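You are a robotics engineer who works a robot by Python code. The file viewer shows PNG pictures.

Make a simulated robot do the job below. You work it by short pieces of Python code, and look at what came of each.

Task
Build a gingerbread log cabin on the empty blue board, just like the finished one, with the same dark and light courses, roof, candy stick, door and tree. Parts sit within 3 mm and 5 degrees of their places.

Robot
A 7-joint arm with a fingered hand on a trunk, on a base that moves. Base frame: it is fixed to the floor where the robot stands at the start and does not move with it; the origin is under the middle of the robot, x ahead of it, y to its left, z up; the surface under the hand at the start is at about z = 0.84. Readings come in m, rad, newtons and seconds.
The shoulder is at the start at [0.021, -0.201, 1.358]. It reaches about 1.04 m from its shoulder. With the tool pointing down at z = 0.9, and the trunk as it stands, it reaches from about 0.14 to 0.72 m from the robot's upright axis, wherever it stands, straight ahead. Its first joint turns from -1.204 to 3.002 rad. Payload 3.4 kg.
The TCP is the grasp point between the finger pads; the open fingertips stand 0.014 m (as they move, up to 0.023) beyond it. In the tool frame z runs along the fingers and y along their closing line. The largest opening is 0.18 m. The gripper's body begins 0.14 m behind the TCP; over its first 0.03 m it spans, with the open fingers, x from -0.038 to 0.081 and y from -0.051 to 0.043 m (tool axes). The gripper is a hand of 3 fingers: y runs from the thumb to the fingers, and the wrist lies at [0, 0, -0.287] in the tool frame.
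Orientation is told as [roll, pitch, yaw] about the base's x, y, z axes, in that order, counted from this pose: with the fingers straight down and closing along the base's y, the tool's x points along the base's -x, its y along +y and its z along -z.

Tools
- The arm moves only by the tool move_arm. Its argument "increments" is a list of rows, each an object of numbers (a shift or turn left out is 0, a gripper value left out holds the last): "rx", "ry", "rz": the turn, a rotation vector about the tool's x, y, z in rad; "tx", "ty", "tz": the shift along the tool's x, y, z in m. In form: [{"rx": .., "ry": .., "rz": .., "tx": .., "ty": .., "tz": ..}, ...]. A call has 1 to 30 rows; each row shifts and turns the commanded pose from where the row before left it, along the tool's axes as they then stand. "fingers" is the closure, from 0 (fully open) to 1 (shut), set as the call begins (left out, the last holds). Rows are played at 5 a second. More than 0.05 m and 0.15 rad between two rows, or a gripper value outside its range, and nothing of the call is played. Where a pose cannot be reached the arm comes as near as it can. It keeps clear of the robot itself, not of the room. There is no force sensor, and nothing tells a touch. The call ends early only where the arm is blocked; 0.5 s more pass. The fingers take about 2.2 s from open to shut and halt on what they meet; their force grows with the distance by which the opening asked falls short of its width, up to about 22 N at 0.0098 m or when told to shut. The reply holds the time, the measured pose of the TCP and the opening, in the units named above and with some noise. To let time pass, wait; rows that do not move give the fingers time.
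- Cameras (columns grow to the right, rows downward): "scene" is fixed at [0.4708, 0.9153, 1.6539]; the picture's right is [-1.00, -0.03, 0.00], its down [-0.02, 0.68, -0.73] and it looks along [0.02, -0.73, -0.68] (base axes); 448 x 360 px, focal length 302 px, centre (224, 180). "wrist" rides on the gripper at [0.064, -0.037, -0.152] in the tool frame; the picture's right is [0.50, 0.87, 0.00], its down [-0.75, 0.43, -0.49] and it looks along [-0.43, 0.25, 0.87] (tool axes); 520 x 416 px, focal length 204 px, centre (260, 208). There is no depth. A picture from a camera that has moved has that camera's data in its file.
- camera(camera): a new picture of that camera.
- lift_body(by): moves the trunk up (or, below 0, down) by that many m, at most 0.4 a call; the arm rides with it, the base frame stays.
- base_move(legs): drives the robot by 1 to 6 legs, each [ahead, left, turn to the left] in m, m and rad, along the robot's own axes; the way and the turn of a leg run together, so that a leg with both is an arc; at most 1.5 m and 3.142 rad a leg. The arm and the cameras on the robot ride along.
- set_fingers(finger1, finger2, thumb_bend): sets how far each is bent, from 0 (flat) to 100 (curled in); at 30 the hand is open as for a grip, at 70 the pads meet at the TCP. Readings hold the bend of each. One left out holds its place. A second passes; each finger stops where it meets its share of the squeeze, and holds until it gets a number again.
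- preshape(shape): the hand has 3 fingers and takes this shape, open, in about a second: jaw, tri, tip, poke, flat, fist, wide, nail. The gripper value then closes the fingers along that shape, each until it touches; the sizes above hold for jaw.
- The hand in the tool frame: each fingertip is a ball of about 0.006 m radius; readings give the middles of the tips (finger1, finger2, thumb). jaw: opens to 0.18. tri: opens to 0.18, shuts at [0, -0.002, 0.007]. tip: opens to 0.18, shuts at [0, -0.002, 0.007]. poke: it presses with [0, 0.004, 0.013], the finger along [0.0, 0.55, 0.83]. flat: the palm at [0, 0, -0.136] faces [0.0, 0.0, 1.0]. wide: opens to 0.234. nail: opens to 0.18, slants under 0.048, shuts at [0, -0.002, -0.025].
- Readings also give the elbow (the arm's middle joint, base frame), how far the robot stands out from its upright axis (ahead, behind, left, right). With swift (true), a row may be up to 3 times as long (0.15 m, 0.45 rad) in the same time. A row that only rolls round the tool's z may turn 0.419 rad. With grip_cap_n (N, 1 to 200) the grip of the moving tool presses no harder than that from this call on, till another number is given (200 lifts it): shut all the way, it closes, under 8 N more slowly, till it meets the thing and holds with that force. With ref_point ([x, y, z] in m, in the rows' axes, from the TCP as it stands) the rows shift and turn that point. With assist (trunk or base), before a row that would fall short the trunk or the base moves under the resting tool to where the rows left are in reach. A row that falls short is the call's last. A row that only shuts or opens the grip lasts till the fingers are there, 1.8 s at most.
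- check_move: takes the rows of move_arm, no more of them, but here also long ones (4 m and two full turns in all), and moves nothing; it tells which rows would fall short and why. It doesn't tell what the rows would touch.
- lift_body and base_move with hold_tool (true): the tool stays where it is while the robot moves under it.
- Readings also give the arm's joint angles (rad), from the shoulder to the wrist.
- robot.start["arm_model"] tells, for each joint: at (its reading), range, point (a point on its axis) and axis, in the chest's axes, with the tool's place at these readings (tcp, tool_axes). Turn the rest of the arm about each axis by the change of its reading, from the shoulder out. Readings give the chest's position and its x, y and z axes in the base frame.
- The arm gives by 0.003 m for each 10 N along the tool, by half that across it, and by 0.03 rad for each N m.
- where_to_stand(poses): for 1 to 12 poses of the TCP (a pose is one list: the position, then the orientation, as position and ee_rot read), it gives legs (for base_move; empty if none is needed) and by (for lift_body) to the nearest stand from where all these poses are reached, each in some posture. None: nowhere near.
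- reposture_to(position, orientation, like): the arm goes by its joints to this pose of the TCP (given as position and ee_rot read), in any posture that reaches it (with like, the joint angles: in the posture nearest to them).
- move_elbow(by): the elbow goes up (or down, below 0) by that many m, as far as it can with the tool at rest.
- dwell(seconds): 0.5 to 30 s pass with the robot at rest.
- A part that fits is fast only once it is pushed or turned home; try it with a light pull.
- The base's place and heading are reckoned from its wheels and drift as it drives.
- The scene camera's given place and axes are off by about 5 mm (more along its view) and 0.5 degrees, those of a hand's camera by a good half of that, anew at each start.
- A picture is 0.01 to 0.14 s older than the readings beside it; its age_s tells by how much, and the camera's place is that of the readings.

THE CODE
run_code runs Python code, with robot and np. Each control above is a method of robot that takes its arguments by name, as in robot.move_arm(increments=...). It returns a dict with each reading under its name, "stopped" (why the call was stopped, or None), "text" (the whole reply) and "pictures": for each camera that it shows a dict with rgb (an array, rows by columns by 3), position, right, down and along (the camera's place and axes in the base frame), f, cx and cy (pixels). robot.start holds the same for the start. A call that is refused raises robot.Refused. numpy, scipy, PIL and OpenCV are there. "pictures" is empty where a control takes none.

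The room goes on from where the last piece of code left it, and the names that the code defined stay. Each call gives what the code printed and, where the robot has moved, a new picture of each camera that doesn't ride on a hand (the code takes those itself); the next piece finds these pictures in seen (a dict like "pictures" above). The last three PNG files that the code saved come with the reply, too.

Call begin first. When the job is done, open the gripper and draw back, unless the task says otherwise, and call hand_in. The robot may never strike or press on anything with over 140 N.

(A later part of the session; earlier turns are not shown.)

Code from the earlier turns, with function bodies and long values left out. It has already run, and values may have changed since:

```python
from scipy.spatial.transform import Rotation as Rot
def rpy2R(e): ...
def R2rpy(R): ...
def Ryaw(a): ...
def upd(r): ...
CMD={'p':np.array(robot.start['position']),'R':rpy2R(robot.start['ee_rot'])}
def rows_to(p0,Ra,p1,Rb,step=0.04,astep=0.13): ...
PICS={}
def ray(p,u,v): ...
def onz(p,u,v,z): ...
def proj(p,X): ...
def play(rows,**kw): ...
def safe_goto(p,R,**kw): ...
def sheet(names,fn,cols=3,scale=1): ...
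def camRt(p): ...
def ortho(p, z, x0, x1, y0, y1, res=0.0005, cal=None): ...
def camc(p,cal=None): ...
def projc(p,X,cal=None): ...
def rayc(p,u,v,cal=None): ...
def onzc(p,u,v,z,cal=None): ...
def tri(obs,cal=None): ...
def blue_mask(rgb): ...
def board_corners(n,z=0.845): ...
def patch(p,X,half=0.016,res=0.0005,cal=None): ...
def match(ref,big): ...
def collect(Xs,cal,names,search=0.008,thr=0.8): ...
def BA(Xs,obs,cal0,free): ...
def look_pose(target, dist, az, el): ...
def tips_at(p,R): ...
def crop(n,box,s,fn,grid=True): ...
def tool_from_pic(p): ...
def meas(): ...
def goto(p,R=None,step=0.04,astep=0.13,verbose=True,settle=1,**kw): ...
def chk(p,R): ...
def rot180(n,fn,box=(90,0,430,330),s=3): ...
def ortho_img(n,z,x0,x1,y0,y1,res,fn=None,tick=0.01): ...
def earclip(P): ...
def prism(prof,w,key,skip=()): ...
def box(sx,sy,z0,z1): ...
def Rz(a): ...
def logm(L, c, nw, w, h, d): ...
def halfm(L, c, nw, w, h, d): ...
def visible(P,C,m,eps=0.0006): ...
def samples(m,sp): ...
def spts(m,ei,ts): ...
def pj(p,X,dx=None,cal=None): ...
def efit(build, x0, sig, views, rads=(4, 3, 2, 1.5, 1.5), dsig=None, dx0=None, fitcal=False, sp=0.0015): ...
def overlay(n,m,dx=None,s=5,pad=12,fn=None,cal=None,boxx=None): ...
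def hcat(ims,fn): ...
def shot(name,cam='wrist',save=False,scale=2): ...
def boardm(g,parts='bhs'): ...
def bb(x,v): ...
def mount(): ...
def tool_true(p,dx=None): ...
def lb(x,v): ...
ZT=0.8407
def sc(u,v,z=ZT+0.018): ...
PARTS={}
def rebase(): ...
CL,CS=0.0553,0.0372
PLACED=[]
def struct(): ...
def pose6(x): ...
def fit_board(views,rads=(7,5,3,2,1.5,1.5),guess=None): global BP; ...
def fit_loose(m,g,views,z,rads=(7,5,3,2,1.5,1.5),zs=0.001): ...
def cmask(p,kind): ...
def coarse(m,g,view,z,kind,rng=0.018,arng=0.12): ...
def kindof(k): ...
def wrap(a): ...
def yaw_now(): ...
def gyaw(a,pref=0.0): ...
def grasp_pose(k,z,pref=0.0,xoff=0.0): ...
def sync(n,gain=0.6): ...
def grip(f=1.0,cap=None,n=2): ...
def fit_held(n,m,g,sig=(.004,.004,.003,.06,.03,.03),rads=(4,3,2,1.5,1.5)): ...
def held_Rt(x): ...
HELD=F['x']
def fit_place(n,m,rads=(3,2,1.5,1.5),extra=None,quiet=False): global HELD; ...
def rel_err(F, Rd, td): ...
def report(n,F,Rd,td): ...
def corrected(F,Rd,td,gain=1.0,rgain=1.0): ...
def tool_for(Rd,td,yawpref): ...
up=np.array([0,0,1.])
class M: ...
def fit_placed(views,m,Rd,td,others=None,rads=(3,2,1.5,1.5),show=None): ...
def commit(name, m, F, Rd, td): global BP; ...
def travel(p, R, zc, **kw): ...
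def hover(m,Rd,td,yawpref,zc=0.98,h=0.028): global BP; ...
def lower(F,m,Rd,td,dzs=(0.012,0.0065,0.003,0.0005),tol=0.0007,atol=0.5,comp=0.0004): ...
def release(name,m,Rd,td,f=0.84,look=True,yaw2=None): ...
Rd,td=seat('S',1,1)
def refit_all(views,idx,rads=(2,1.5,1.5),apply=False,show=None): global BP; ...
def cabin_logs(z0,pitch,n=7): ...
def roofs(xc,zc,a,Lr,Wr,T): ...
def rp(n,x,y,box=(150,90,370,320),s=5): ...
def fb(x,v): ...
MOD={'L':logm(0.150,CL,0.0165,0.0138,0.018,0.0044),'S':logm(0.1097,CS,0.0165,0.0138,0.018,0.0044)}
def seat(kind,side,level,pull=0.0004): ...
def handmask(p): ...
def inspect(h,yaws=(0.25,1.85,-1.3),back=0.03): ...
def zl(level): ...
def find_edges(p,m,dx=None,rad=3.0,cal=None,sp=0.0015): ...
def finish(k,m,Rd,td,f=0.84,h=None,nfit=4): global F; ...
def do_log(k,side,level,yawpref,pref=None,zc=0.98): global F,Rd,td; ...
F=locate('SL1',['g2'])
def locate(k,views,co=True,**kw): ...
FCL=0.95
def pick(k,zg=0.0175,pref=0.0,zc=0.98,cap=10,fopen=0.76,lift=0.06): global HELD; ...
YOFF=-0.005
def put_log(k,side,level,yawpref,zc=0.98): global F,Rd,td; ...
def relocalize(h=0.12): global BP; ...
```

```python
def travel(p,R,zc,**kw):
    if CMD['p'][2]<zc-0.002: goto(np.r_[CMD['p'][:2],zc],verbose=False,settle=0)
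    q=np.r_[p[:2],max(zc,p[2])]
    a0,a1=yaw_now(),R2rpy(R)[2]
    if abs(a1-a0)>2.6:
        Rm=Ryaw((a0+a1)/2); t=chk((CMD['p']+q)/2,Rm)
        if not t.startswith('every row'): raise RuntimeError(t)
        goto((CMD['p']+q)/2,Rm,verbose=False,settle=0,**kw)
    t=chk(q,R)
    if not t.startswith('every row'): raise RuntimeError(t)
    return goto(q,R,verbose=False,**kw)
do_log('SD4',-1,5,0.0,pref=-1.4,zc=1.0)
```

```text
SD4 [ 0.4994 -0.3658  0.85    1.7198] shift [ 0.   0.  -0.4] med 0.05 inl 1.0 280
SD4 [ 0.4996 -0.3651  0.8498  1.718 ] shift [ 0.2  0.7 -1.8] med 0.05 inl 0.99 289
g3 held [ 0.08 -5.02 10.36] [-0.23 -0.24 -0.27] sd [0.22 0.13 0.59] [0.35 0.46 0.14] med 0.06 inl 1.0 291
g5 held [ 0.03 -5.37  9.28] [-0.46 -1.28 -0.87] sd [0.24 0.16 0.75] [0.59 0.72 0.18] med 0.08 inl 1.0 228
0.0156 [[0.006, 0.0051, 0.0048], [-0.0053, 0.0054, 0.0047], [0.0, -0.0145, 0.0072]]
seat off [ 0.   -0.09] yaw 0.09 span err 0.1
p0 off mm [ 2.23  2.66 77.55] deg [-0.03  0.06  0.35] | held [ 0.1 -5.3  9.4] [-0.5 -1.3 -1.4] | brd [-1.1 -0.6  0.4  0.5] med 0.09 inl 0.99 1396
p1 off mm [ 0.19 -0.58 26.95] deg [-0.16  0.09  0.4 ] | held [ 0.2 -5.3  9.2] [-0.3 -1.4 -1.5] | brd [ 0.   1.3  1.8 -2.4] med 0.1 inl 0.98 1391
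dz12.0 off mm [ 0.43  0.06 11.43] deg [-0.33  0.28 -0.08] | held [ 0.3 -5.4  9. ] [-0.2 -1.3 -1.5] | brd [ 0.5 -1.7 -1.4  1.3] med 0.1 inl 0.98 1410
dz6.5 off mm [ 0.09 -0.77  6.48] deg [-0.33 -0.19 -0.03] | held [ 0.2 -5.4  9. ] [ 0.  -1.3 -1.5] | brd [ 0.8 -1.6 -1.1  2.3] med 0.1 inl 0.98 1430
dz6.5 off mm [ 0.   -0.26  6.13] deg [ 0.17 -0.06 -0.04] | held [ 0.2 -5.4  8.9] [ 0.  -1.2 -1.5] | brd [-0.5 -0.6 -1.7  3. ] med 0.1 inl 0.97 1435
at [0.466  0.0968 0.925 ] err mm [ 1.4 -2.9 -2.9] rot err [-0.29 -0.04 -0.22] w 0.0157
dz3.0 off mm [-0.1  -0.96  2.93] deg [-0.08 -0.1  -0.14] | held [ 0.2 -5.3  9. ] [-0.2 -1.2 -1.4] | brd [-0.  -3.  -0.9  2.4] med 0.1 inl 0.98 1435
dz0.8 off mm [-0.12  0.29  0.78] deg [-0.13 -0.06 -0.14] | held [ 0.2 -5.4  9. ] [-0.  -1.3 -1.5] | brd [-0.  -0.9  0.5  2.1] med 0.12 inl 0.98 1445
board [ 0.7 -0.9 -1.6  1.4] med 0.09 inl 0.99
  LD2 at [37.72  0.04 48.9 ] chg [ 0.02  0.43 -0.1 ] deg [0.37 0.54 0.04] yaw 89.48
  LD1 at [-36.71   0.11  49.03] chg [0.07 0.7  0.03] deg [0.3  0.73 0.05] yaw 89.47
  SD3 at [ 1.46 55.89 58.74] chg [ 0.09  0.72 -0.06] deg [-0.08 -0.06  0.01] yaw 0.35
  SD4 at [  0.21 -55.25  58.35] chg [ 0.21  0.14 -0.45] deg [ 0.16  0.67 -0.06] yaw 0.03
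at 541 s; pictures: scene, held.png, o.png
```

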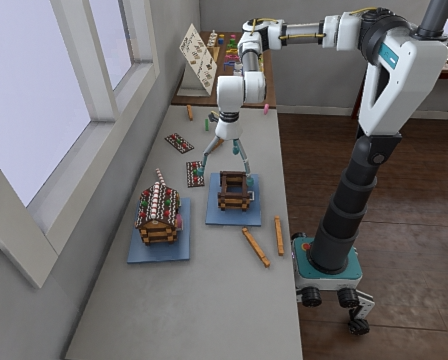

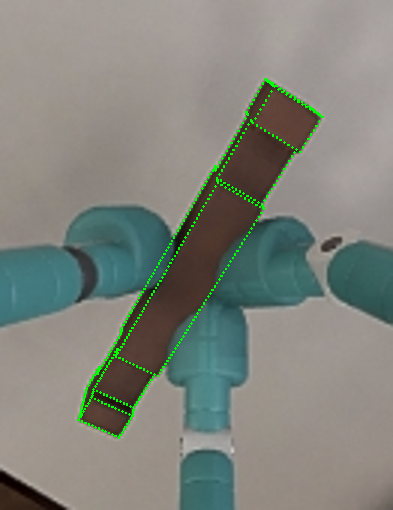

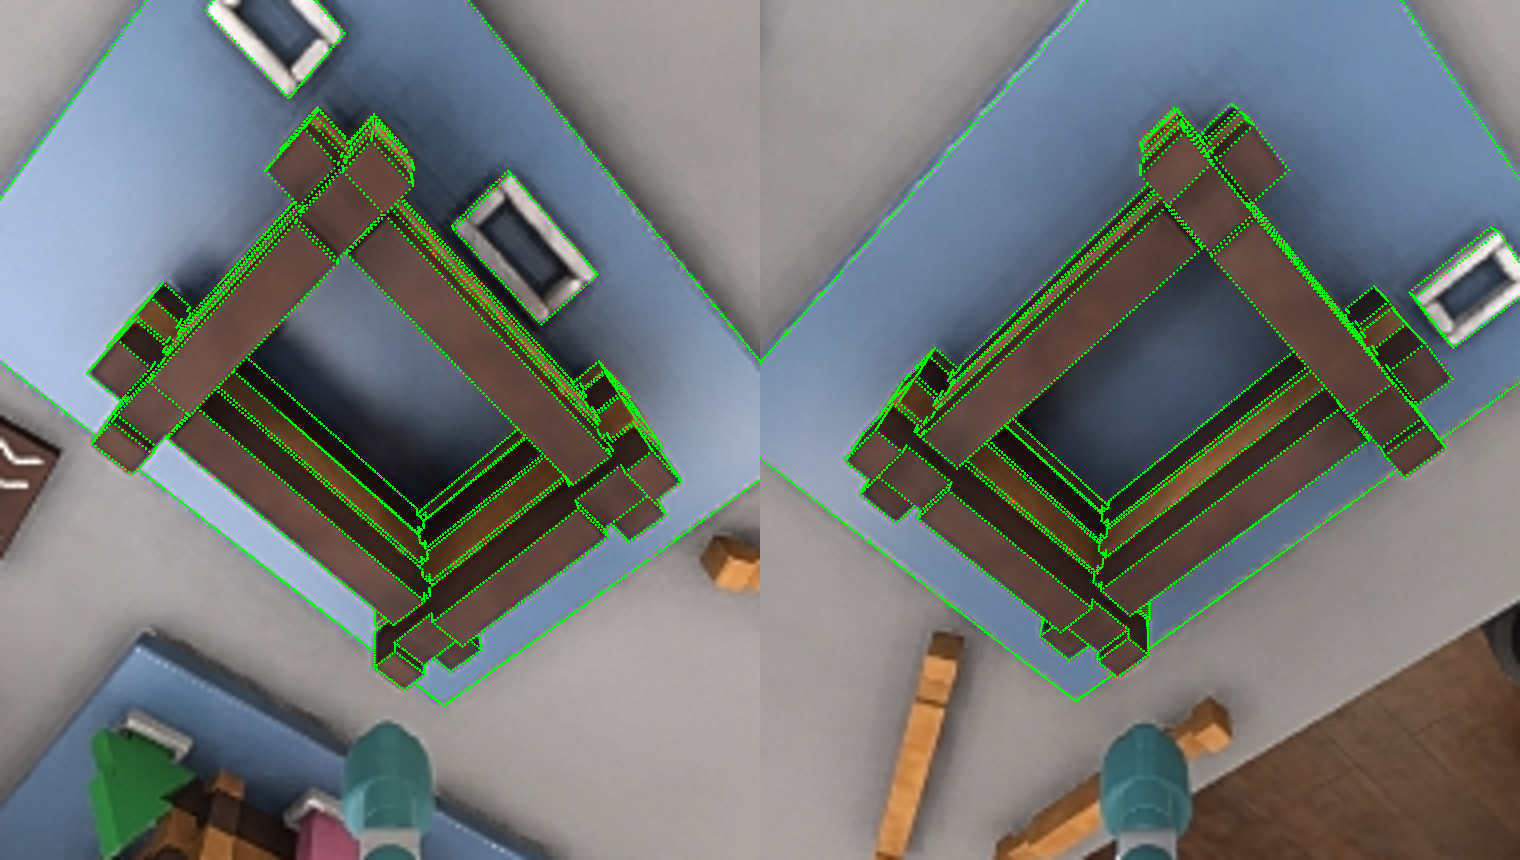

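```python
def do_log(k,side,level,yawpref,pref=None,zc=0.98,comp=0.0005):
    global Rd,td,F
    m=MOD[k[0]]
    pick(k,zg=0.0185,pref=yawpref if pref is None else pref,zc=zc)
    Rd,td=seat(k[0],side,level)
    F=hover(m,Rd,td,yawpref,zc=zc)
    F=lower(F,m,Rd,td,dzs=(0.012,0.0065,0.003,0.0008),comp=comp)
    if F['ok']: finish(k,m,Rd,td)
do_log('LL1',1,6,np.pi/2,zc=1.0,comp=0.0004)
```

```text
LL1 [0.3159 0.3152 0.85   1.5696] shift [-1.3 -3.2 -1.6] med 0.07 inl 0.99 294
LL1 [0.3191 0.3154 0.8495 1.572 ] shift [3.1 0.2 2.3] med 0.06 inl 0.98 300
g3 held [ 0.44 -3.45  9.92] [-0.03 -0.04 -0.24] sd [0.14 0.11 0.46] [0.35 0.41 0.11] med 0.08 inl 0.94 299
g5 held [ 0.11 -4.88  8.74] [-3.29 -0.05 -0.45] sd [0.14 0.14 0.62] [0.48 0.61 0.13] med 0.08 inl 0.96 268
0.0169 [[0.0062, 0.0065, 0.0048], [-0.0051, 0.0065, 0.0049], [0.0005, -0.0157, 0.0063]]
seat off [0.43 0.05] yaw -0.39 span err 0.75
p0 off mm [-0.9  -0.68 69.84] deg [-0.6  -0.19  0.22] | held [ 0.2 -5.   8.4] [-3.3  0.2 -0.6] | brd [ 1.2 -0.  -0.1 -0.1] med 0.11 inl 0.98 1224
p1 off mm [ 1.06  0.33 28.1 ] deg [ 0.22 -0.08 -0.31] | held [ 0.2 -5.   8.2] [-3.1  0.5 -0.6] | brd [-0.7  0.9 -0.1  0.3] med 0.1 inl 0.98 1461
dz12.0 off mm [-0.65 -0.25 11.94] deg [0.07 0.12 0.1 ] | held [ 0.2 -5.1  8. ] [-3.2  0.3 -0.7] | brd [ 0.9 -0.8  0.7 -1.3] med 0.1 inl 0.97 1518
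dz6.5 off mm [-0.51  0.4   6.55] deg [0.03 0.11 0.07] | held [ 0.2 -5.1  7.9] [-3.2  0.4 -0.8] | brd [ 0.4 -2.5 -0.4 -0.2] med 0.11 inl 0.96 1494
dz3.0 off mm [ 0.57 -0.13  2.86] deg [ 0.33  0.36 -0.06] | held [ 0.1 -5.1  7.9] [-3.4  0.1 -0.6] | brd [ 0.3 -0.9  0.2  1. ] med 0.11 inl 0.97 1572
dz0.8 off mm [-0.06 -0.39  0.7 ] deg [ 0.17 -0.06 -0.09] | held [ 0.2 -5.   8. ] [-3.5 -0.2 -0.6] | brd [ 0.1 -1.3 -0.7  1.2] med 0.12 inl 0.97 1516
board [ 0.6 -0.1 -0.3  0.4] med 0.09 inl 0.99
  LD1 at [-36.77   0.15  49.08] chg [-0.06  0.04  0.08] deg [ 0.18  0.64 -0.03] yaw 89.44
  SD3 at [ 0.98 55.77 58.77] chg [-0.48 -0.12 -0.03] deg [-0.15  0.31  0.06] yaw 0.41
  SD4 at [  0.26 -55.19  58.68] chg [ 0.05  0.06 -0.12] deg [-0.1   0.27  0.21] yaw 0.24
  LL1 at [37.73 -0.37 69.07] chg [ 0.1  -0.41  0.47] deg [0.16 0.13 0.05] yaw 89.67
at 573 s; pictures: scene, held.png, o.png
```

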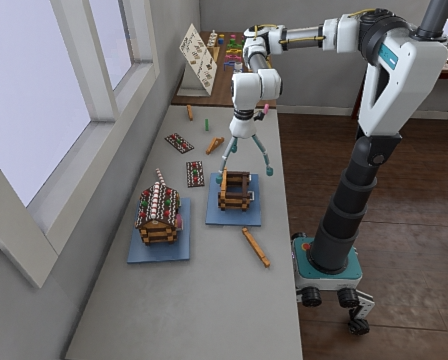

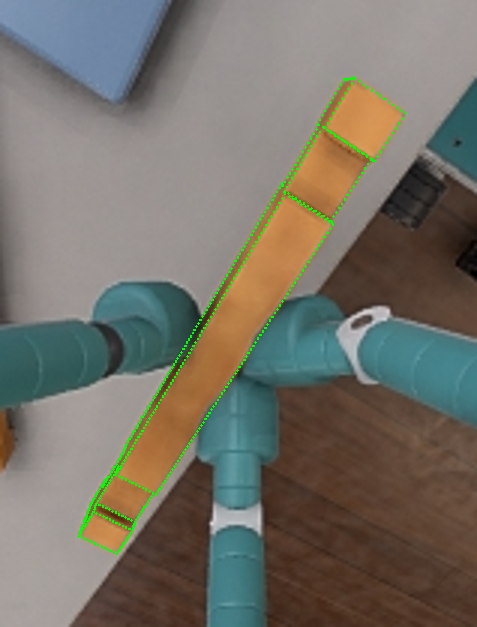

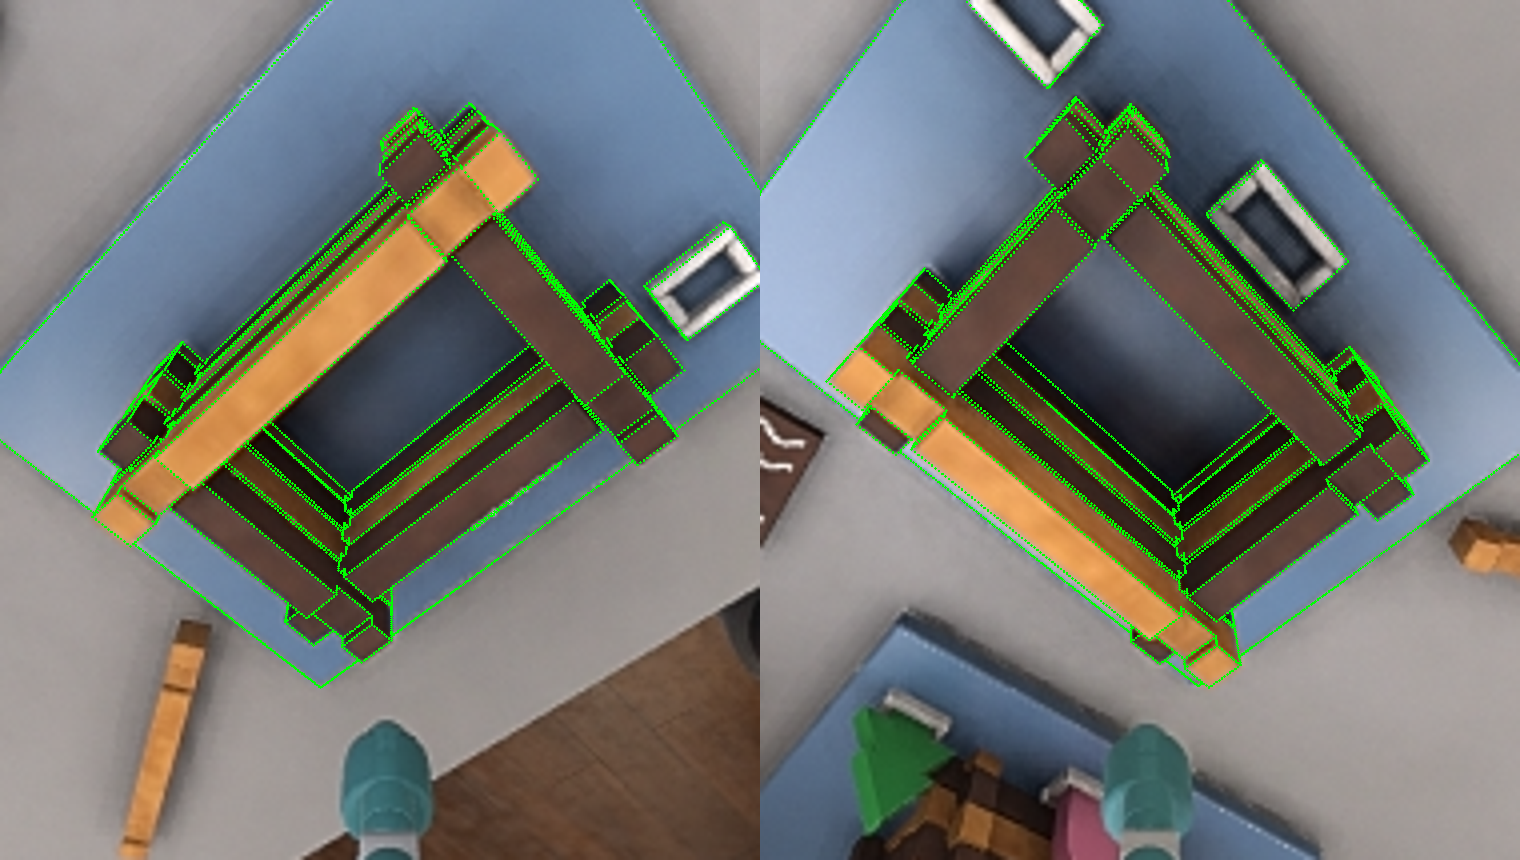

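```python
do_log('LL2',-1,6,np.pi/2,zc=1.0,comp=0.0004)
```

```text
LL2 [0.397  0.366  0.8501 2.0662] shift [ 0.5 -1.7  0.6] med 0.05 inl 1.0 294
LL2 [0.3974 0.3654 0.8502 2.0657] shift [ 0.4 -0.6 -0.5] med 0.05 inl 0.99 300
g3 held [-0.2  -4.82  8.54] [ 0.01 -0.09  0.11] sd [0.13 0.11 0.45] [0.33 0.41 0.1 ] med 0.07 inl 0.95 300
g5 held [-0.4  -4.13  7.14] [-2.26 -0.04  0.06] sd [0.14 0.13 0.57] [0.45 0.57 0.13] med 0.08 inl 0.92 270
0.0149 [[0.0063, 0.0071, 0.0045], [-0.0051, 0.0066, 0.0052], [0.0003, -0.0128, 0.0075]]
seat off [0.22 0.  ] yaw -0.23 span err 0.24
at [0.4228 0.146  0.9995] err mm [-2.9 -2.9 -0.5] rot err [-0.18  0.08 -0.02] w 0.0149
p0 off mm [-0.98 -1.29 70.04] deg [-0.37  0.06 -0.07] | held [-0.4 -4.5  6.7] [-2.4  0.1  0. ] | brd [0.8 0.9 0.5 1.4] med 0.09 inl 0.99 1637
p1 off mm [ 0.67  1.22 27.16] deg [ 0.13 -0.01 -0.09] | held [-0.7 -4.4  6.9] [-2.3  0.2  0.1] | brd [-0.9 -0.5  0.8 -0.6] med 0.1 inl 0.97 1536
dz12.0 off mm [ 0.46 -0.34 11.48] deg [ 0.21 -0.02 -0.07] | held [-0.8 -4.4  7. ] [-2.2  0.1  0.1] | brd [-0.9 -0.6 -1.8  0. ] med 0.13 inl 0.96 1547
dz6.5 off mm [-0.28  0.15  6.96] deg [ 0.27 -0.16  0.03] | held [-0.4 -4.4  6.7] [-2.2  0.1 -0. ] | brd [-0.3 -1.7  0.5 -1.5] med 0.11 inl 0.96 1572
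dz3.0 off mm [0.46 0.08 2.96] deg [-0.14  0.05 -0.1 ] | held [-0.8 -4.3  7. ] [-2.4  0.   0.1] | brd [ 0.1 -1.1 -1.1  0.3] med 0.12 inl 0.98 1544
dz0.8 off mm [-0.04  0.06  0.83] deg [-0.17  0.16 -0.31] | held [-0.8 -4.4  7.1] [-2.4 -0.   0.3] | brd [-0.6 -1.9 -1.4  0.2] med 0.11 inl 0.98 1439
board [-1.3 -0.4 -0.4 -0. ] med 0.09 inl 0.99
  SD3 at [ 0.48 55.84 58.76] chg [-0.51  0.07 -0.04] deg [-0.06  0.11 -0.17] yaw 0.24
  SD4 at [ -0.25 -55.16  59.14] chg [-0.51  0.02  0.34] deg [-0.18  0.31 -0.01] yaw 0.22
  LL1 at [37.49 -0.27 68.95] chg [-0.25  0.1   0.35] deg [ 0.1   0.08 -0.06] yaw 89.61
  LL2 at [-37.15  -0.22  68.91] chg [-0.17 -0.22  0.31] deg [0.11 0.27 0.01] yaw 89.79
at 604 s; pictures: scene, held.png, o.png
```

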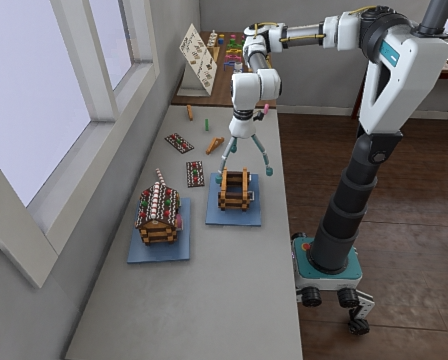

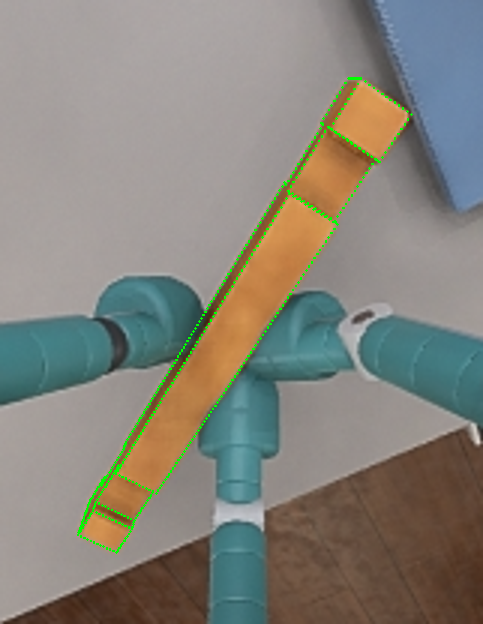

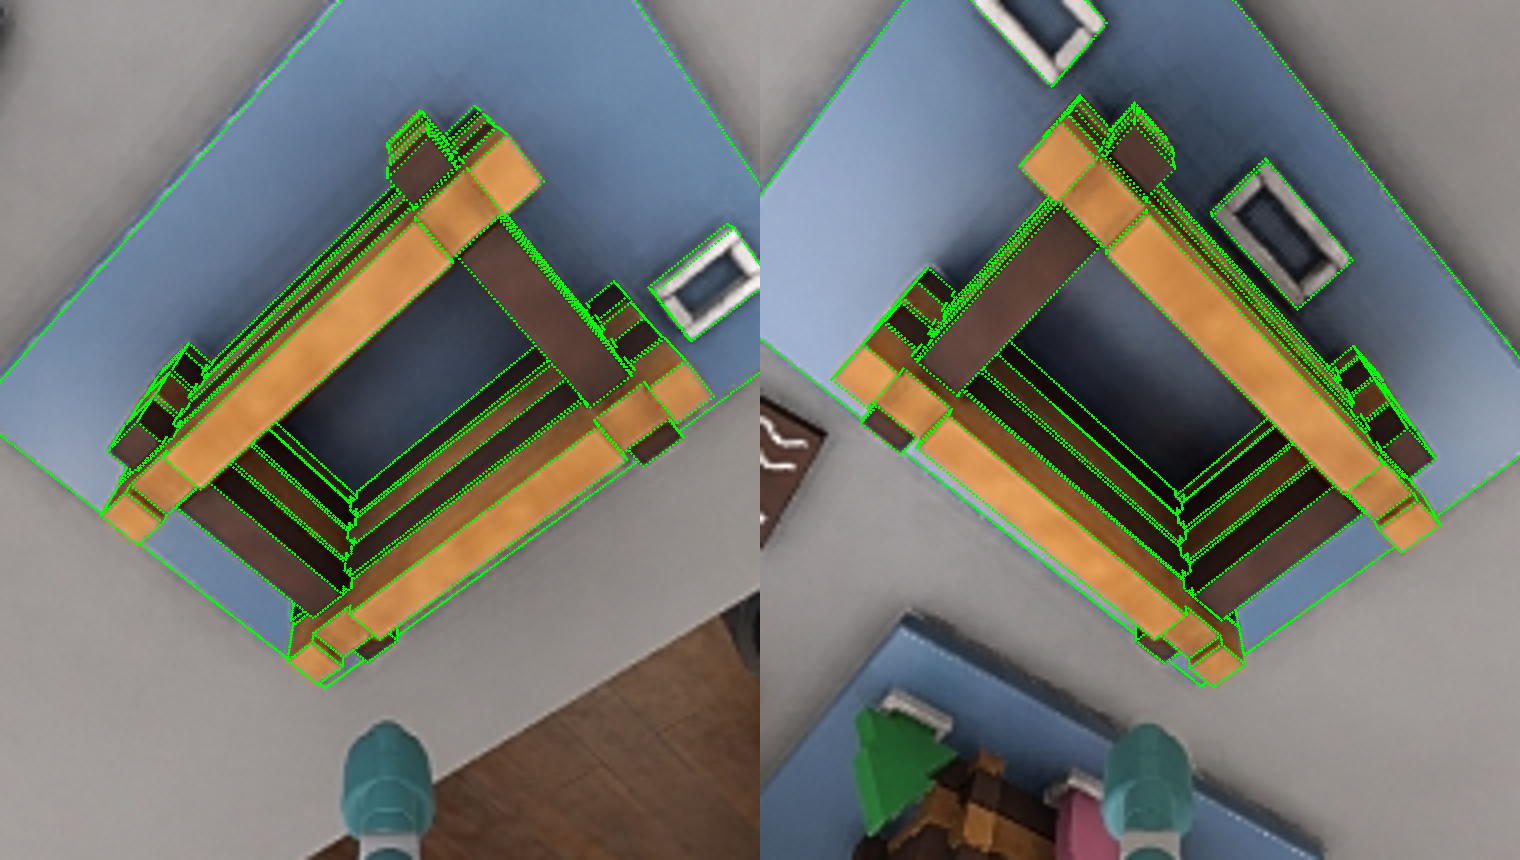

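```python
g1=np.array([0.545,-0.175,0.865]); ga=-0.95  # its long axis heading (rough)
A=onzc(PICS['e1'],209,157,0.855); B=onzc(PICS['e1'],245,208,0.855); print(A,B); ga=np.arctan2(*(B-A)[[1,0]]); g1=np.r_[(A+B)[:2]/2,0.865]; print(g1,ga)
gv=[]
for i,(az,el,d) in enumerate([(ga-np.pi/2,0.75,0.24),(ga-np.pi/2+0.8,0.55,0.24),(ga+0.6,0.55,0.24),(ga+np.pi/2,0.62,0.24)]):
    p,R=look_pose(g1,d,az,el); print(p,R2rpy(R),tips_at(p,R)[:,2].min())
    assert tips_at(p,R)[:,2].min()>0.895
    travel(p,R,1.01,fingers=0.0); safe_goto(p,R,settle=3,verbose=False); shot('G%d'%i); sync('G%d'%i); gv.append('G%d'%i)
hcat([crop(v,(190,145,330,265),4,None) for v in gv[:2]],'o1.png'); hcat([crop(v,(190,145,330,265),4,None) for v in gv[2:]],'o2.png'); crop('G0',(190,165,330,250),10,'o3.png');
```

```text
[ 0.521  -0.2177  0.855 ] [ 0.5801 -0.1142  0.855 ]
[ 0.5506 -0.166   0.865 ] 1.0518423025420378
[ 0.5017 -0.1381  0.91  ] [ 0.1194 -0.2035 -1.0548] 0.8912235987740739
Traceback (most recent call last):
  File "code58", line 7, in <module>
    assert tips_at(p,R)[:,2].min()>0.895
           ^^^^^^^^^^^^^^^^^^^^^^^^^^^^^
AssertionError
at 604 s; pictures: none, as the robot has not moved
```

```python
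gv=[]
for i,(az,el,d) in enumerate([(ga-np.pi/2,0.75,0.28),(ga-np.pi/2+0.8,0.55,0.26),(ga+0.6,0.55,0.26),(ga+np.pi/2,0.62,0.26)]):
    p,R=look_pose(g1,d,az,el); print(p,R2rpy(R),tips_at(p,R)[:,2].min())
    assert tips_at(p,R)[:,2].min()>0.908
    travel(p,R,1.01,fingers=0.0); safe_goto(p,R,settle=3,verbose=False); shot('G%d'%i); sync('G%d'%i); gv.append('G%d'%i)
hcat([crop(v,(190,145,330,265),4,None) for v in gv[:2]],'o1.png'); hcat([crop(v,(190,145,330,265),4,None) for v in gv[2:]],'o2.png'); crop('G0',(200,175,320,245),12,'o3.png');
```

```text
[ 0.4781 -0.1245  0.9393] [ 0.1194 -0.2035 -1.0548] 0.9204911535290267
[ 0.4961 -0.1817  0.9374] [ 0.0178 -0.0307 -0.2428] 0.9281263000588537
[ 0.5551 -0.2224  0.9374] [ 0.0178 -0.0307  1.128 ] 0.9281263000588537
[ 0.604  -0.1966  0.9332] [ 0.0529 -0.0913  2.0966] 0.9205747833018704
at 623 s; pictures: scene, o1.png, o2.png, o3.png
```

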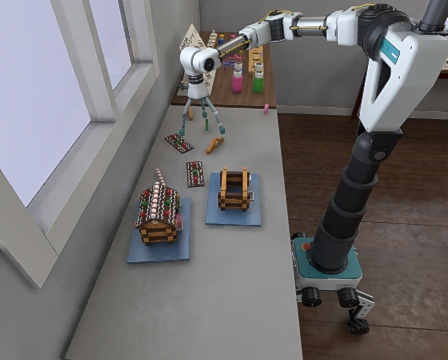

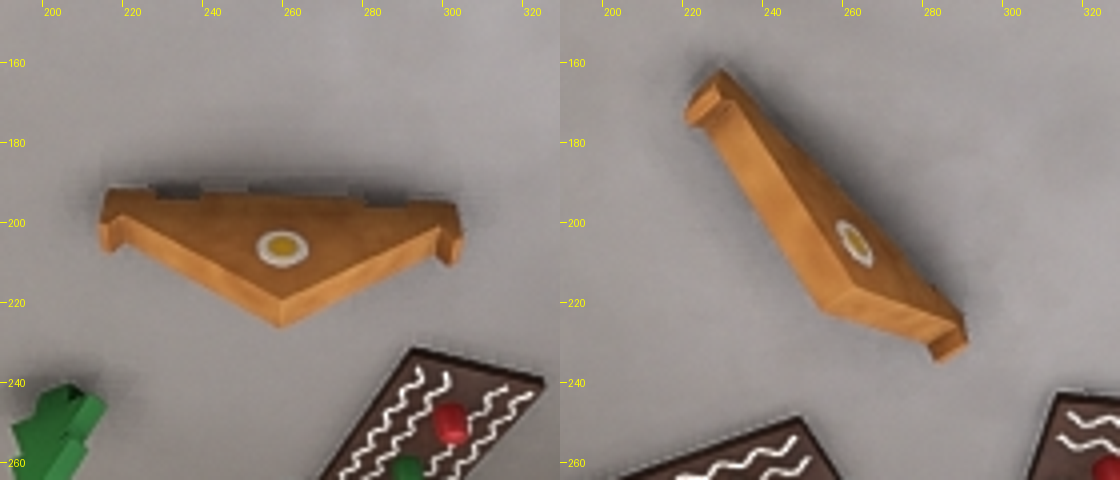

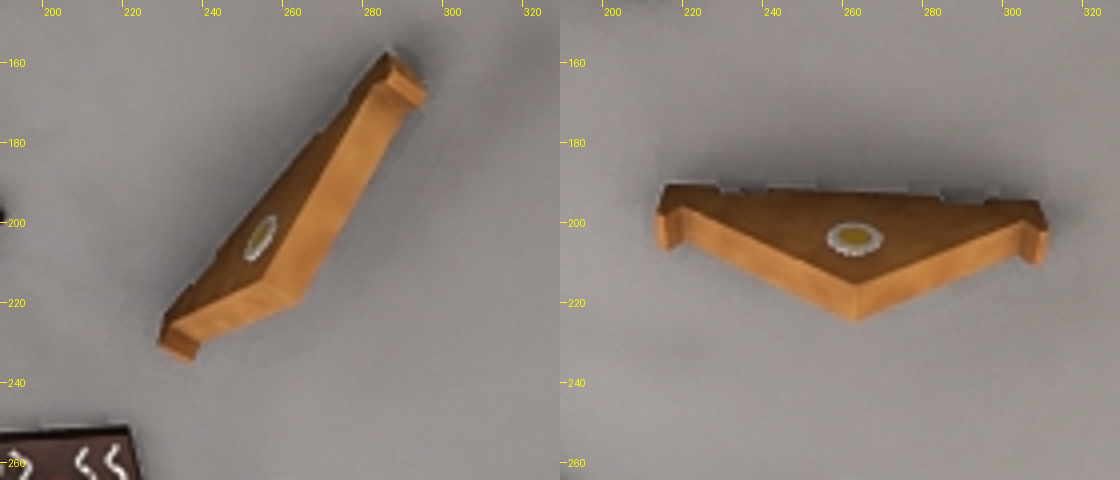

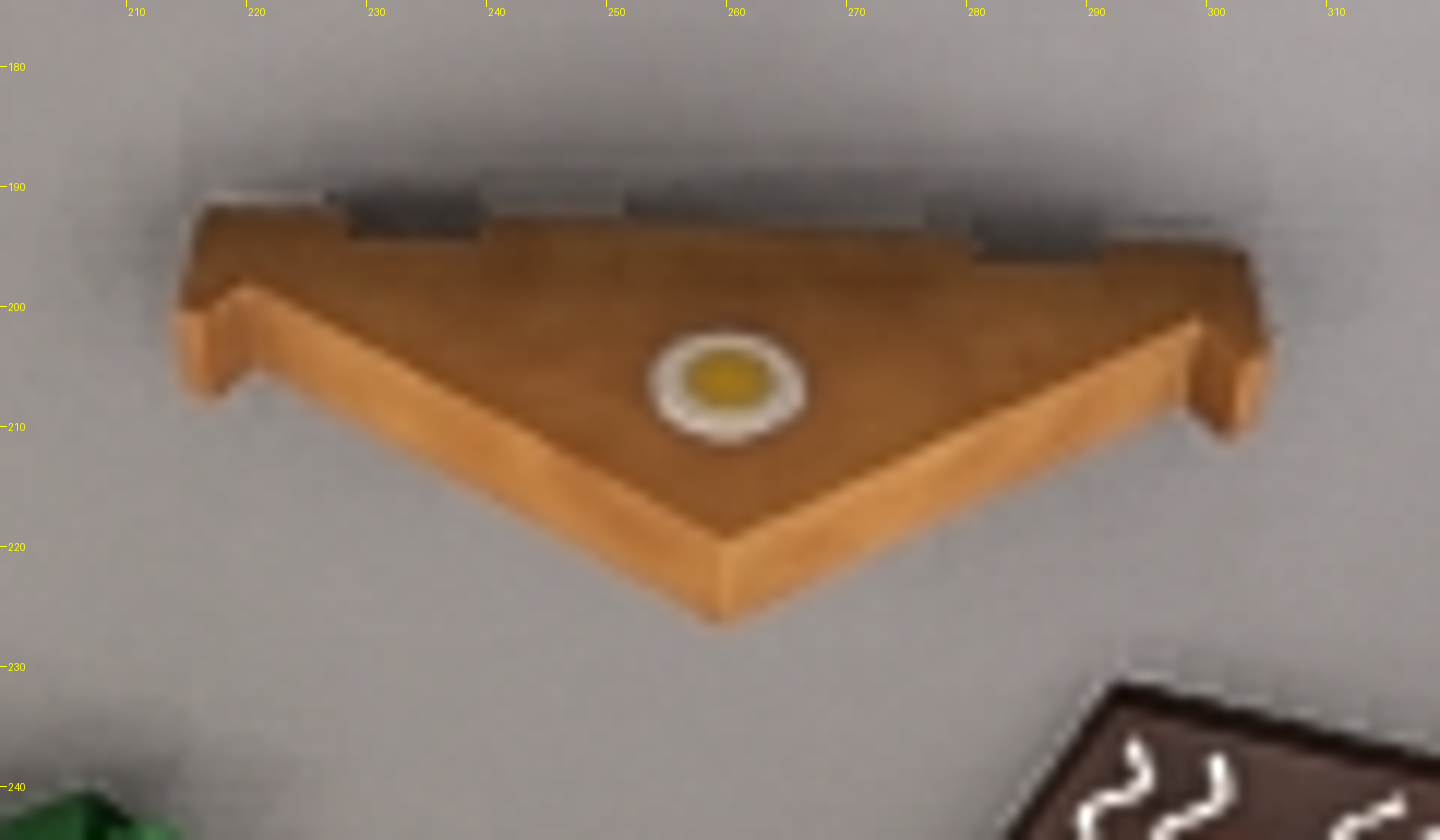

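```python
def gablem(L,he,lx,lz,ix,iz,H,w,c=CS,nw=0.0165,d=0.0044):
    r=[(c-nw/2,0),(c-nw/2,d),(c+nw/2,d),(c+nw/2,0),(L,0),(L,he),(lx,lz),(ix,iz)]
    P=r+[(0,H)]+[(-x,z) for x,z in r[::-1]]
    return prism([(x,z-0.009) for x,z in P],w,'gable')
ap=tri([('G0',259.8,223),('G1',258.5,219),('G2',260.5,216.5),('G3',263.5,220)]); print(ap)
def gb(x,v): return gablem(*x[4:]).tf(Rz(x[3]),x[:3])
F=efit(gb,[ap[0][0],ap[0][1],ZT+0.009,ga,0.0625,0.02,0.0595,0.023,0.054,0.015,ap[0][2]-ZT,0.0138],[.003,.003,.0005,.05]+[.003]*7+[.001],gv,rads=(4,3,2,1.5,1.5),dsig=(0.001,0.002))
print(F['x'],F['med'],F['inl']); GG=F['x'][4:].copy(); PARTS['G1']=F['x'][[0,1,3]]
MOD['G']=gablem(*GG); print('slope',np.degrees(np.arctan2(GG[6]-GG[5],GG[4])))
hcat([overlay(v,gb(F['x'],v),F['dx'][i],s=7) for i,v in enumerate(gv[:3])],'o.png');
```

```text
(array([ 0.5523, -0.1688,  0.8907]), [0.3796633482542493, 0.6894616174881086, 0.7963998382802562, 0.6656825796048279])
[ 0.5521 -0.1683  0.8494  1.0099  0.0628  0.0169  0.0596  0.0207  0.0557  0.0132  0.052   0.0135] 0.07930212181378568 0.9803476946334089
slope 34.88736940597516
at 623 s; pictures: none, as the robot has not moved
```

```python
def pick(k,zg=0.0175,pref=0.0,zc=0.98,cap=10,fopen=0.76,lift=0.06,z1=0.925,z2=0.88,z0=0.009,kind=None,fcl=None):
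    global HELD
    m=MOD[k[0]]
    p,R=grasp_pose(k,z1,pref); pref=R2rpy(R)[2]
    travel(p,R,zc,fingers=0.6)
    t=chk(np.r_[p[:2],ZT+zg],R)
    if not t.startswith('every row'): raise RuntimeError(t)
    goto(p,R,settle=3,verbose=False); shot('g'); sync('g',0.9); F=locate(k,['g'],z=ZT+z0,kind=kind)
    assert F['inl']>0.8
    p,R=grasp_pose(k,z2,pref); goto(p,R,settle=3,fingers=fopen,verbose=False,step=0.02)
    shot('g2'); sync('g2',0.7); F=locate(k,['g2'],z=ZT+z0,kind=kind); assert F['inl']>0.8
    p,R=grasp_pose(k,ZT+zg,pref); goto(p,R,step=0.01,settle=2,verbose=False)
    shot('g3'); F=fit_held('g3',m,[0,YOFF,zg-z0,0,0,0],sig=(.004,.004,.003,.01,.01,.03))
    d=F['x'][:3]-[0,YOFF,zg-z0]
    if F['inl']>0.85 and abs(d[:2]).max()>0.001: goto(CMD['p']+CMD['R']@np.r_[d[:2],0],settle=3,verbose=False)
    r=grip(FCL if fcl is None else fcl,cap); r=upd(robot.dwell(seconds=0.5))
    goto(CMD['p']+0.02*up,step=0.007,settle=0,verbose=False); r=goto(CMD['p']+(lift-0.02)*up,step=0.02,settle=3,verbose=False)
    shot('g5'); F=fit_held('g5',m,[0,-0.0055,zg-z0-0.001,0,0,0],rads=(6,4,3,2,1.5,1.5)); HELD=F['x'].copy(); print(r['width'],r['fingertips'])
    overlay('g5',F['m'],pad=25,s=5,fn='held.png')
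    assert F['inl']>0.75 and r['width']>0.008
pick('G1',zg=0.027,pref=1.0,zc=1.0,z1=0.94,z2=0.905)
```

```text
G1 [ 0.5524 -0.1702  0.8498  1.0106] shift [ 0.3 -1.9  0.6] med 0.06 inl 0.99 305
G1 [ 0.5522 -0.1693  0.8507  1.0104] shift [-0.1  1.  -0.2] med 0.08 inl 0.99 312
g3 held [ 0.38 -4.43 17.91] [ 0.13 -0.1   0.33] sd [0.13 0.11 0.41] [0.16 0.32 0.1 ] med 0.07 inl 0.99 315
g5 held [ 0.47 -4.59 16.1 ] [-4.39 -0.39  0.02] sd [0.18 0.11 0.44] [0.18 0.36 0.1 ] med 0.09 inl 0.99 291
0.0174 [[0.005, 0.0065, 0.0048], [-0.005, 0.0073, 0.0057], [0.0006, -0.0149, 0.0073]]
at 634 s; pictures: scene, held.png
```

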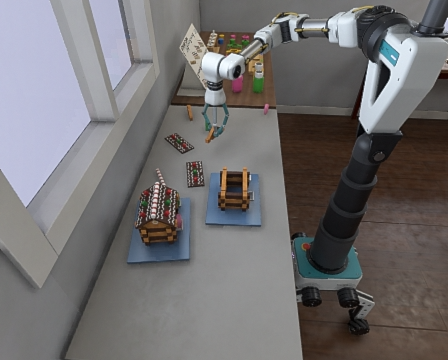

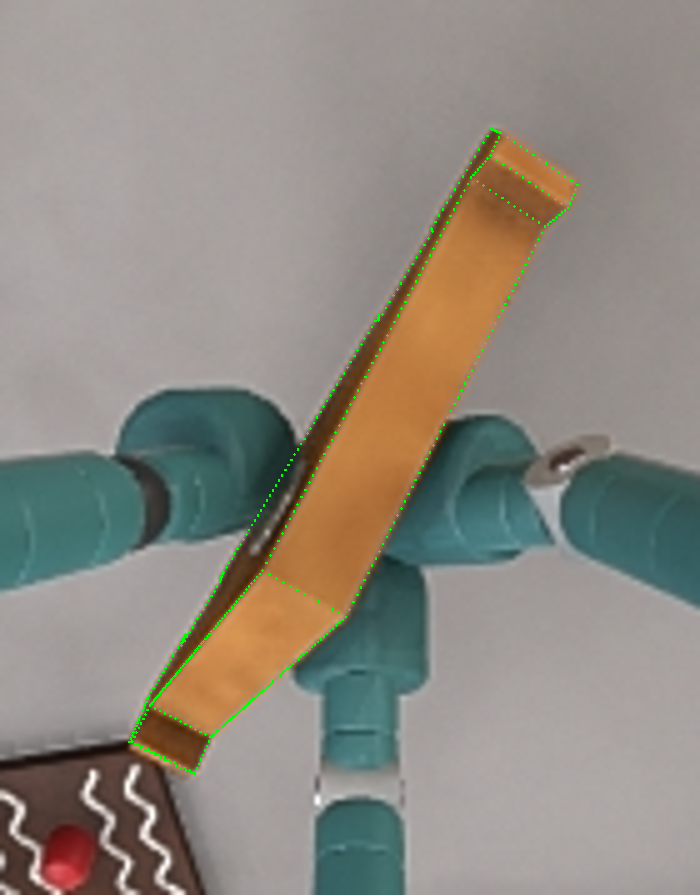

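```python
Rd,td=seat('S',1,7); td[2]=0.0786
F=hover(MOD['G'],Rd,td,0.0,zc=1.02)
F=lower(F,MOD['G'],Rd,td,dzs=(0.012,0.0065,0.003,0.0008),comp=0.0002)
```

```text
seat off [0.06 0.  ] yaw -0.03 span err 0.41
p0 off mm [-0.11  2.94 70.93] deg [ 0.46 -0.36  0.42] | held [ 0.2 -4.7 15.6] [-4.6 -0.5 -0.1] | brd [ 0.7 -0.4 -0.1 -1. ] med 0.1 inl 0.98 2110
p1 off mm [-0.66 -1.16 28.52] deg [-0.45  0.09 -0.07] | held [ 0.7 -4.8 15.3] [-4.6 -0.7 -0.1] | brd [ 0.2 -2.  -0.7  1.1] med 0.09 inl 0.98 1936
dz12.0 off mm [-0.03 -0.19 11.77] deg [ 0.1   0.12 -0.1 ] | held [ 0.6 -4.8 15.2] [-4.6 -0.7 -0. ] | brd [-0.3  0.8 -0.3 -0.2] med 0.1 inl 0.98 1939
dz6.5 off mm [ 0.28 -0.35  6.16] deg [ 0.05 -0.17 -0.06] | held [ 0.7 -4.8 15.2] [-4.6 -0.7 -0. ] | brd [ 0.6  1.8 -0.3 -1. ] med 0.1 inl 0.98 1925
dz3.0 off mm [ 0.2  -0.22  3.7 ] deg [ 0.    0.35 -0.06] | held [ 0.7 -4.8 15.3] [-4.6 -0.3 -0.1] | brd [-1.2  1.3 -0.2 -2.5] med 0.1 inl 0.98 1927
dz0.8 off mm [-0.64 -0.19  1.48] deg [-0.02 -0.25 -0.03] | held [ 0.6 -4.8 15.2] [-4.5 -0.9 -0.1] | brd [-0.5  1.5 -0.4 -0.3] med 0.1 inl 0.98 1890
at 645 s; pictures: scene, o.png
```

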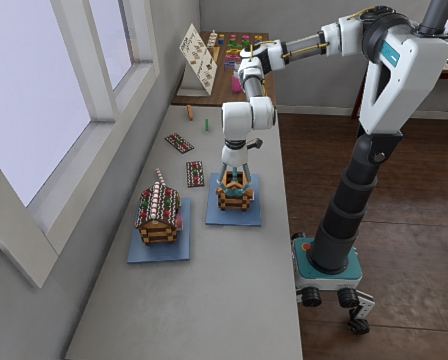

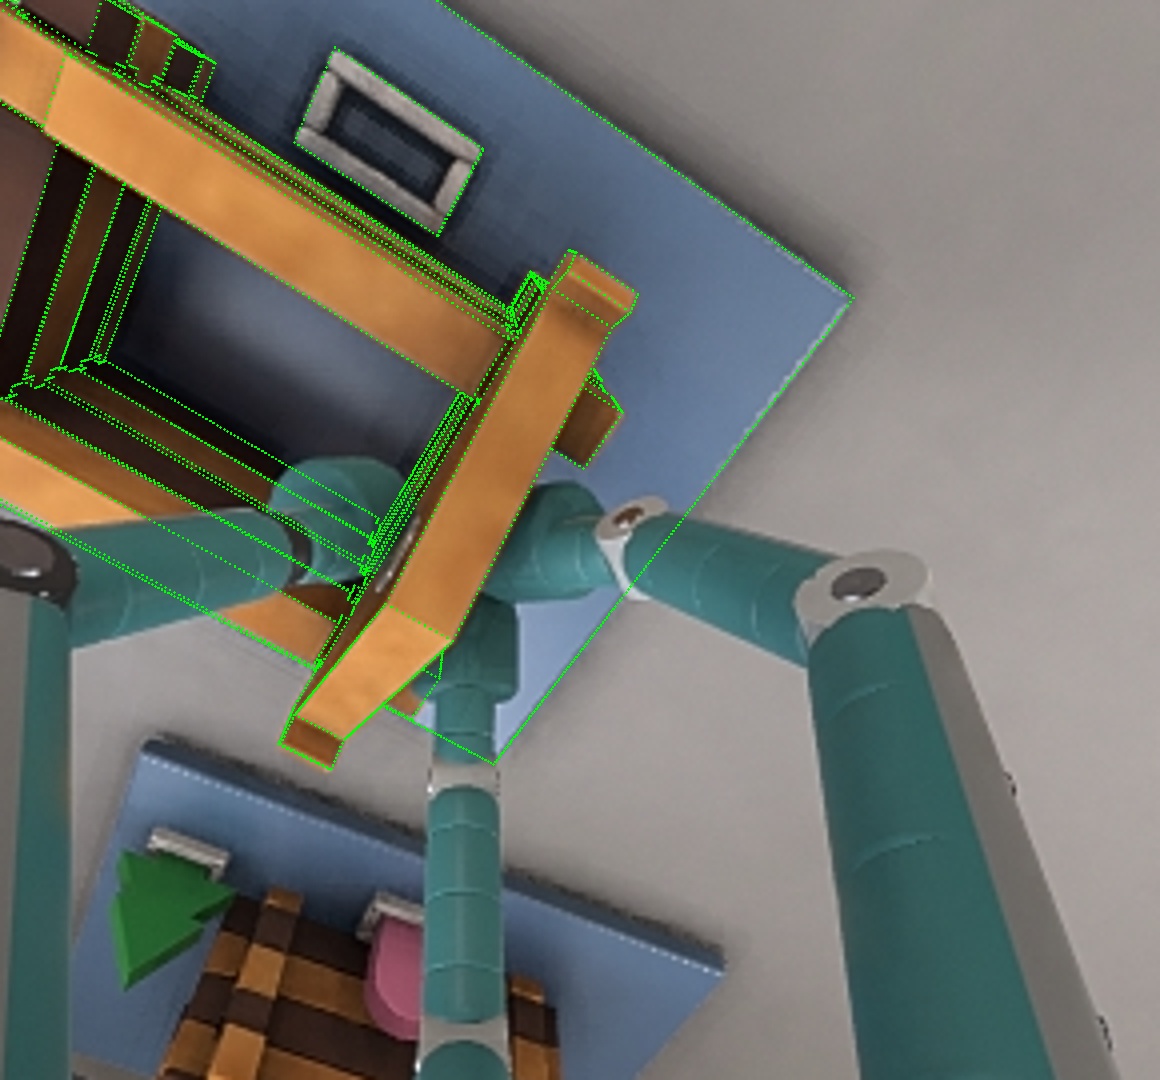

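```python
def finish(k,m,Rd,td,f=0.84,h=None,nfit=4,rise=0.04,f2=None):
    global F
    r=grip(f,n=3)
    if f2: r=grip(f2,n=2)
    shot('r0')
    goto(CMD['p']+0.6*rise*up,step=0.008,settle=0,verbose=False); goto(CMD['p']+0.4*rise*up,settle=3,verbose=False); shot('r1')
    yaws=(0.25,1.85) if yaw_now()<0.8 else (1.85,0.25)
    iv=inspect(td[2]+0.058 if h is None else h,yaws)
    PLACED.append((k,m,Rd.copy(),td.copy()))
    F=refit_all(iv+['r1'],list(range(max(0,len(PLACED)-nfit),len(PLACED))),rads=(3,2,1.5,1.5),apply=True)
    hcat([overlay(v,F['m'],F['dx'][i],s=4,boxx=(165,85,355,300)) for i,v in enumerate(iv)],'o.png')
goto(CMD['p']-0.0006*up,settle=3,verbose=False); shot('p3'); F=fit_place('p3',MOD['G']); report('p3',F,Rd,td)
finish('G1',MOD['G'],Rd,td,h=0.158,nfit=3,rise=0.06,f2=0.76)
```

```text
p3 off mm [-0.63  0.01  1.55] deg [-0.05 -0.34 -0.06] | held [ 0.6 -4.9 15. ] [-4.5 -1.  -0. ] | brd [-0.6  1.5 -0.5 -0.4] med 0.1 inl 0.98 1890
board [ 0.3  2.6  0.1 -0.6] med 0.1 inl 0.99
  LL1 at [37.33 -0.33 68.7 ] chg [-0.16 -0.06  0.1 ] deg [ 0.17 -0.05  0.1 ] yaw 89.71
  LL2 at [-37.05  -0.22  68.81] chg [0.1  0.   0.21] deg [ 0.28  0.13 -0.07] yaw 89.72
  G1 at [ 0.06 55.12 78.96] chg [-0.   -0.18  0.36] deg [ 0.11 -0.17 -0.09] yaw -0.12
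at 656 s; pictures: scene, o.png
```

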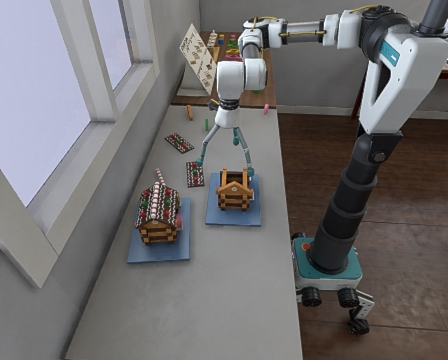

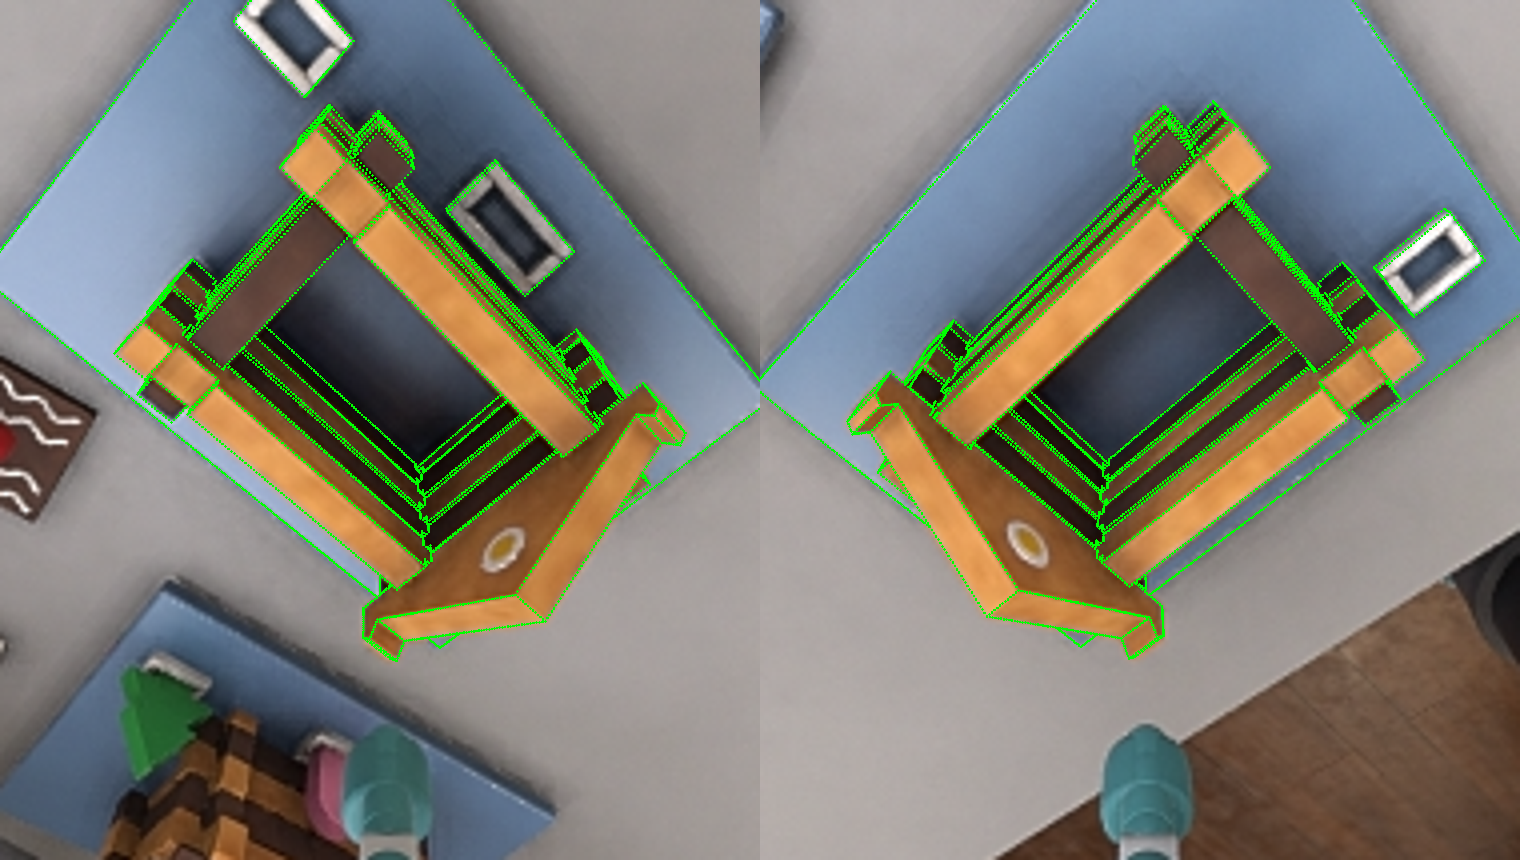

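```python
PARTS['G2']=np.array([0.697,-0.452,1.7])
def Rtilt(yaw,ty=0.0,tx=0.0): return Rot.from_rotvec([tx,ty,0]).as_matrix()@Ryaw(yaw)
a35=np.radians(35)
def PL(p,R): return [float(v) for v in list(p)+list(R2rpy(R))]
poses={'G2':PL([0.697,-0.452,0.868],Ryaw(1.7)),'G2hi':PL([0.697,-0.452,0.99],Ryaw(1.7)),'front':PL([0.42,0.148,0.98],Rtilt(np.pi/2,-a35)),'back':PL([0.51,0.148,0.98],Rtilt(np.pi/2,a35)),'backhi':PL([0.53,0.148,1.03],Rtilt(np.pi/2,a35)),'candy':PL([0.747,0.06,0.857],Ryaw(-1.1)),'R2':PL([0.71,-0.19,0.87],Ryaw(-1.0))}
for k,v in poses.items():
    print(k,'|',chk(v[:3],rpy2R(v[3:]))[:330].split('\n')[0]); print('    ',robot.where_to_stand(poses=[v])['text'])
print(robot.where_to_stand(poses=list(poses.values()))['text'])
```

```text
G2 | would fall short: row 6, 7 (row 6: joint 7 at its end (1 is at the shoulder); short by 0.007 m and 0.0 rad; the last pose is in reach with the trunk moved by -0.1 m; with assist the robot looks for a place from which the rows are in reach)
     legs: [[0.15, -0.15, 0.0]]
by: 0.0
G2hi | would fall short: row 7 (row 7: joint 7 at its end (1 is at the shoulder); short by 0.08 m and 0.017 rad; another posture of the arm reaches the last pose; with assist the robot looks for a place from which the rows are in reach)
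     legs: [[0.15, -0.075, 0.0]]
by: 0.0
front | every row is in reach
     legs: []
by: 0.0
back | every row is in reach
     legs: [[0.15, 0.0, 0.0]]
by: 0.0
backhi | every row is in reach
     legs: [[0.15, 0.0, 0.0]]
by: 0.0
candy | would fall short: row 10 (row 10: the arm is stretched; short by 0.012 m and 0.105 rad; the last pose is in reach with the trunk moved by -0.05 m; with assist the robot looks for a place from which the rows are in reach)
     legs: [[0.15, 0.0, 0.0]]
by: -0.1
R2 | every row is in reach
     legs: [[0.15, 0.0, 0.0]]
by: 0.0
legs: [[0.15, -0.075, 0.0], [0.0, 0.0, 0.262]]
by: 0.0
at 656 s; pictures: scene
```

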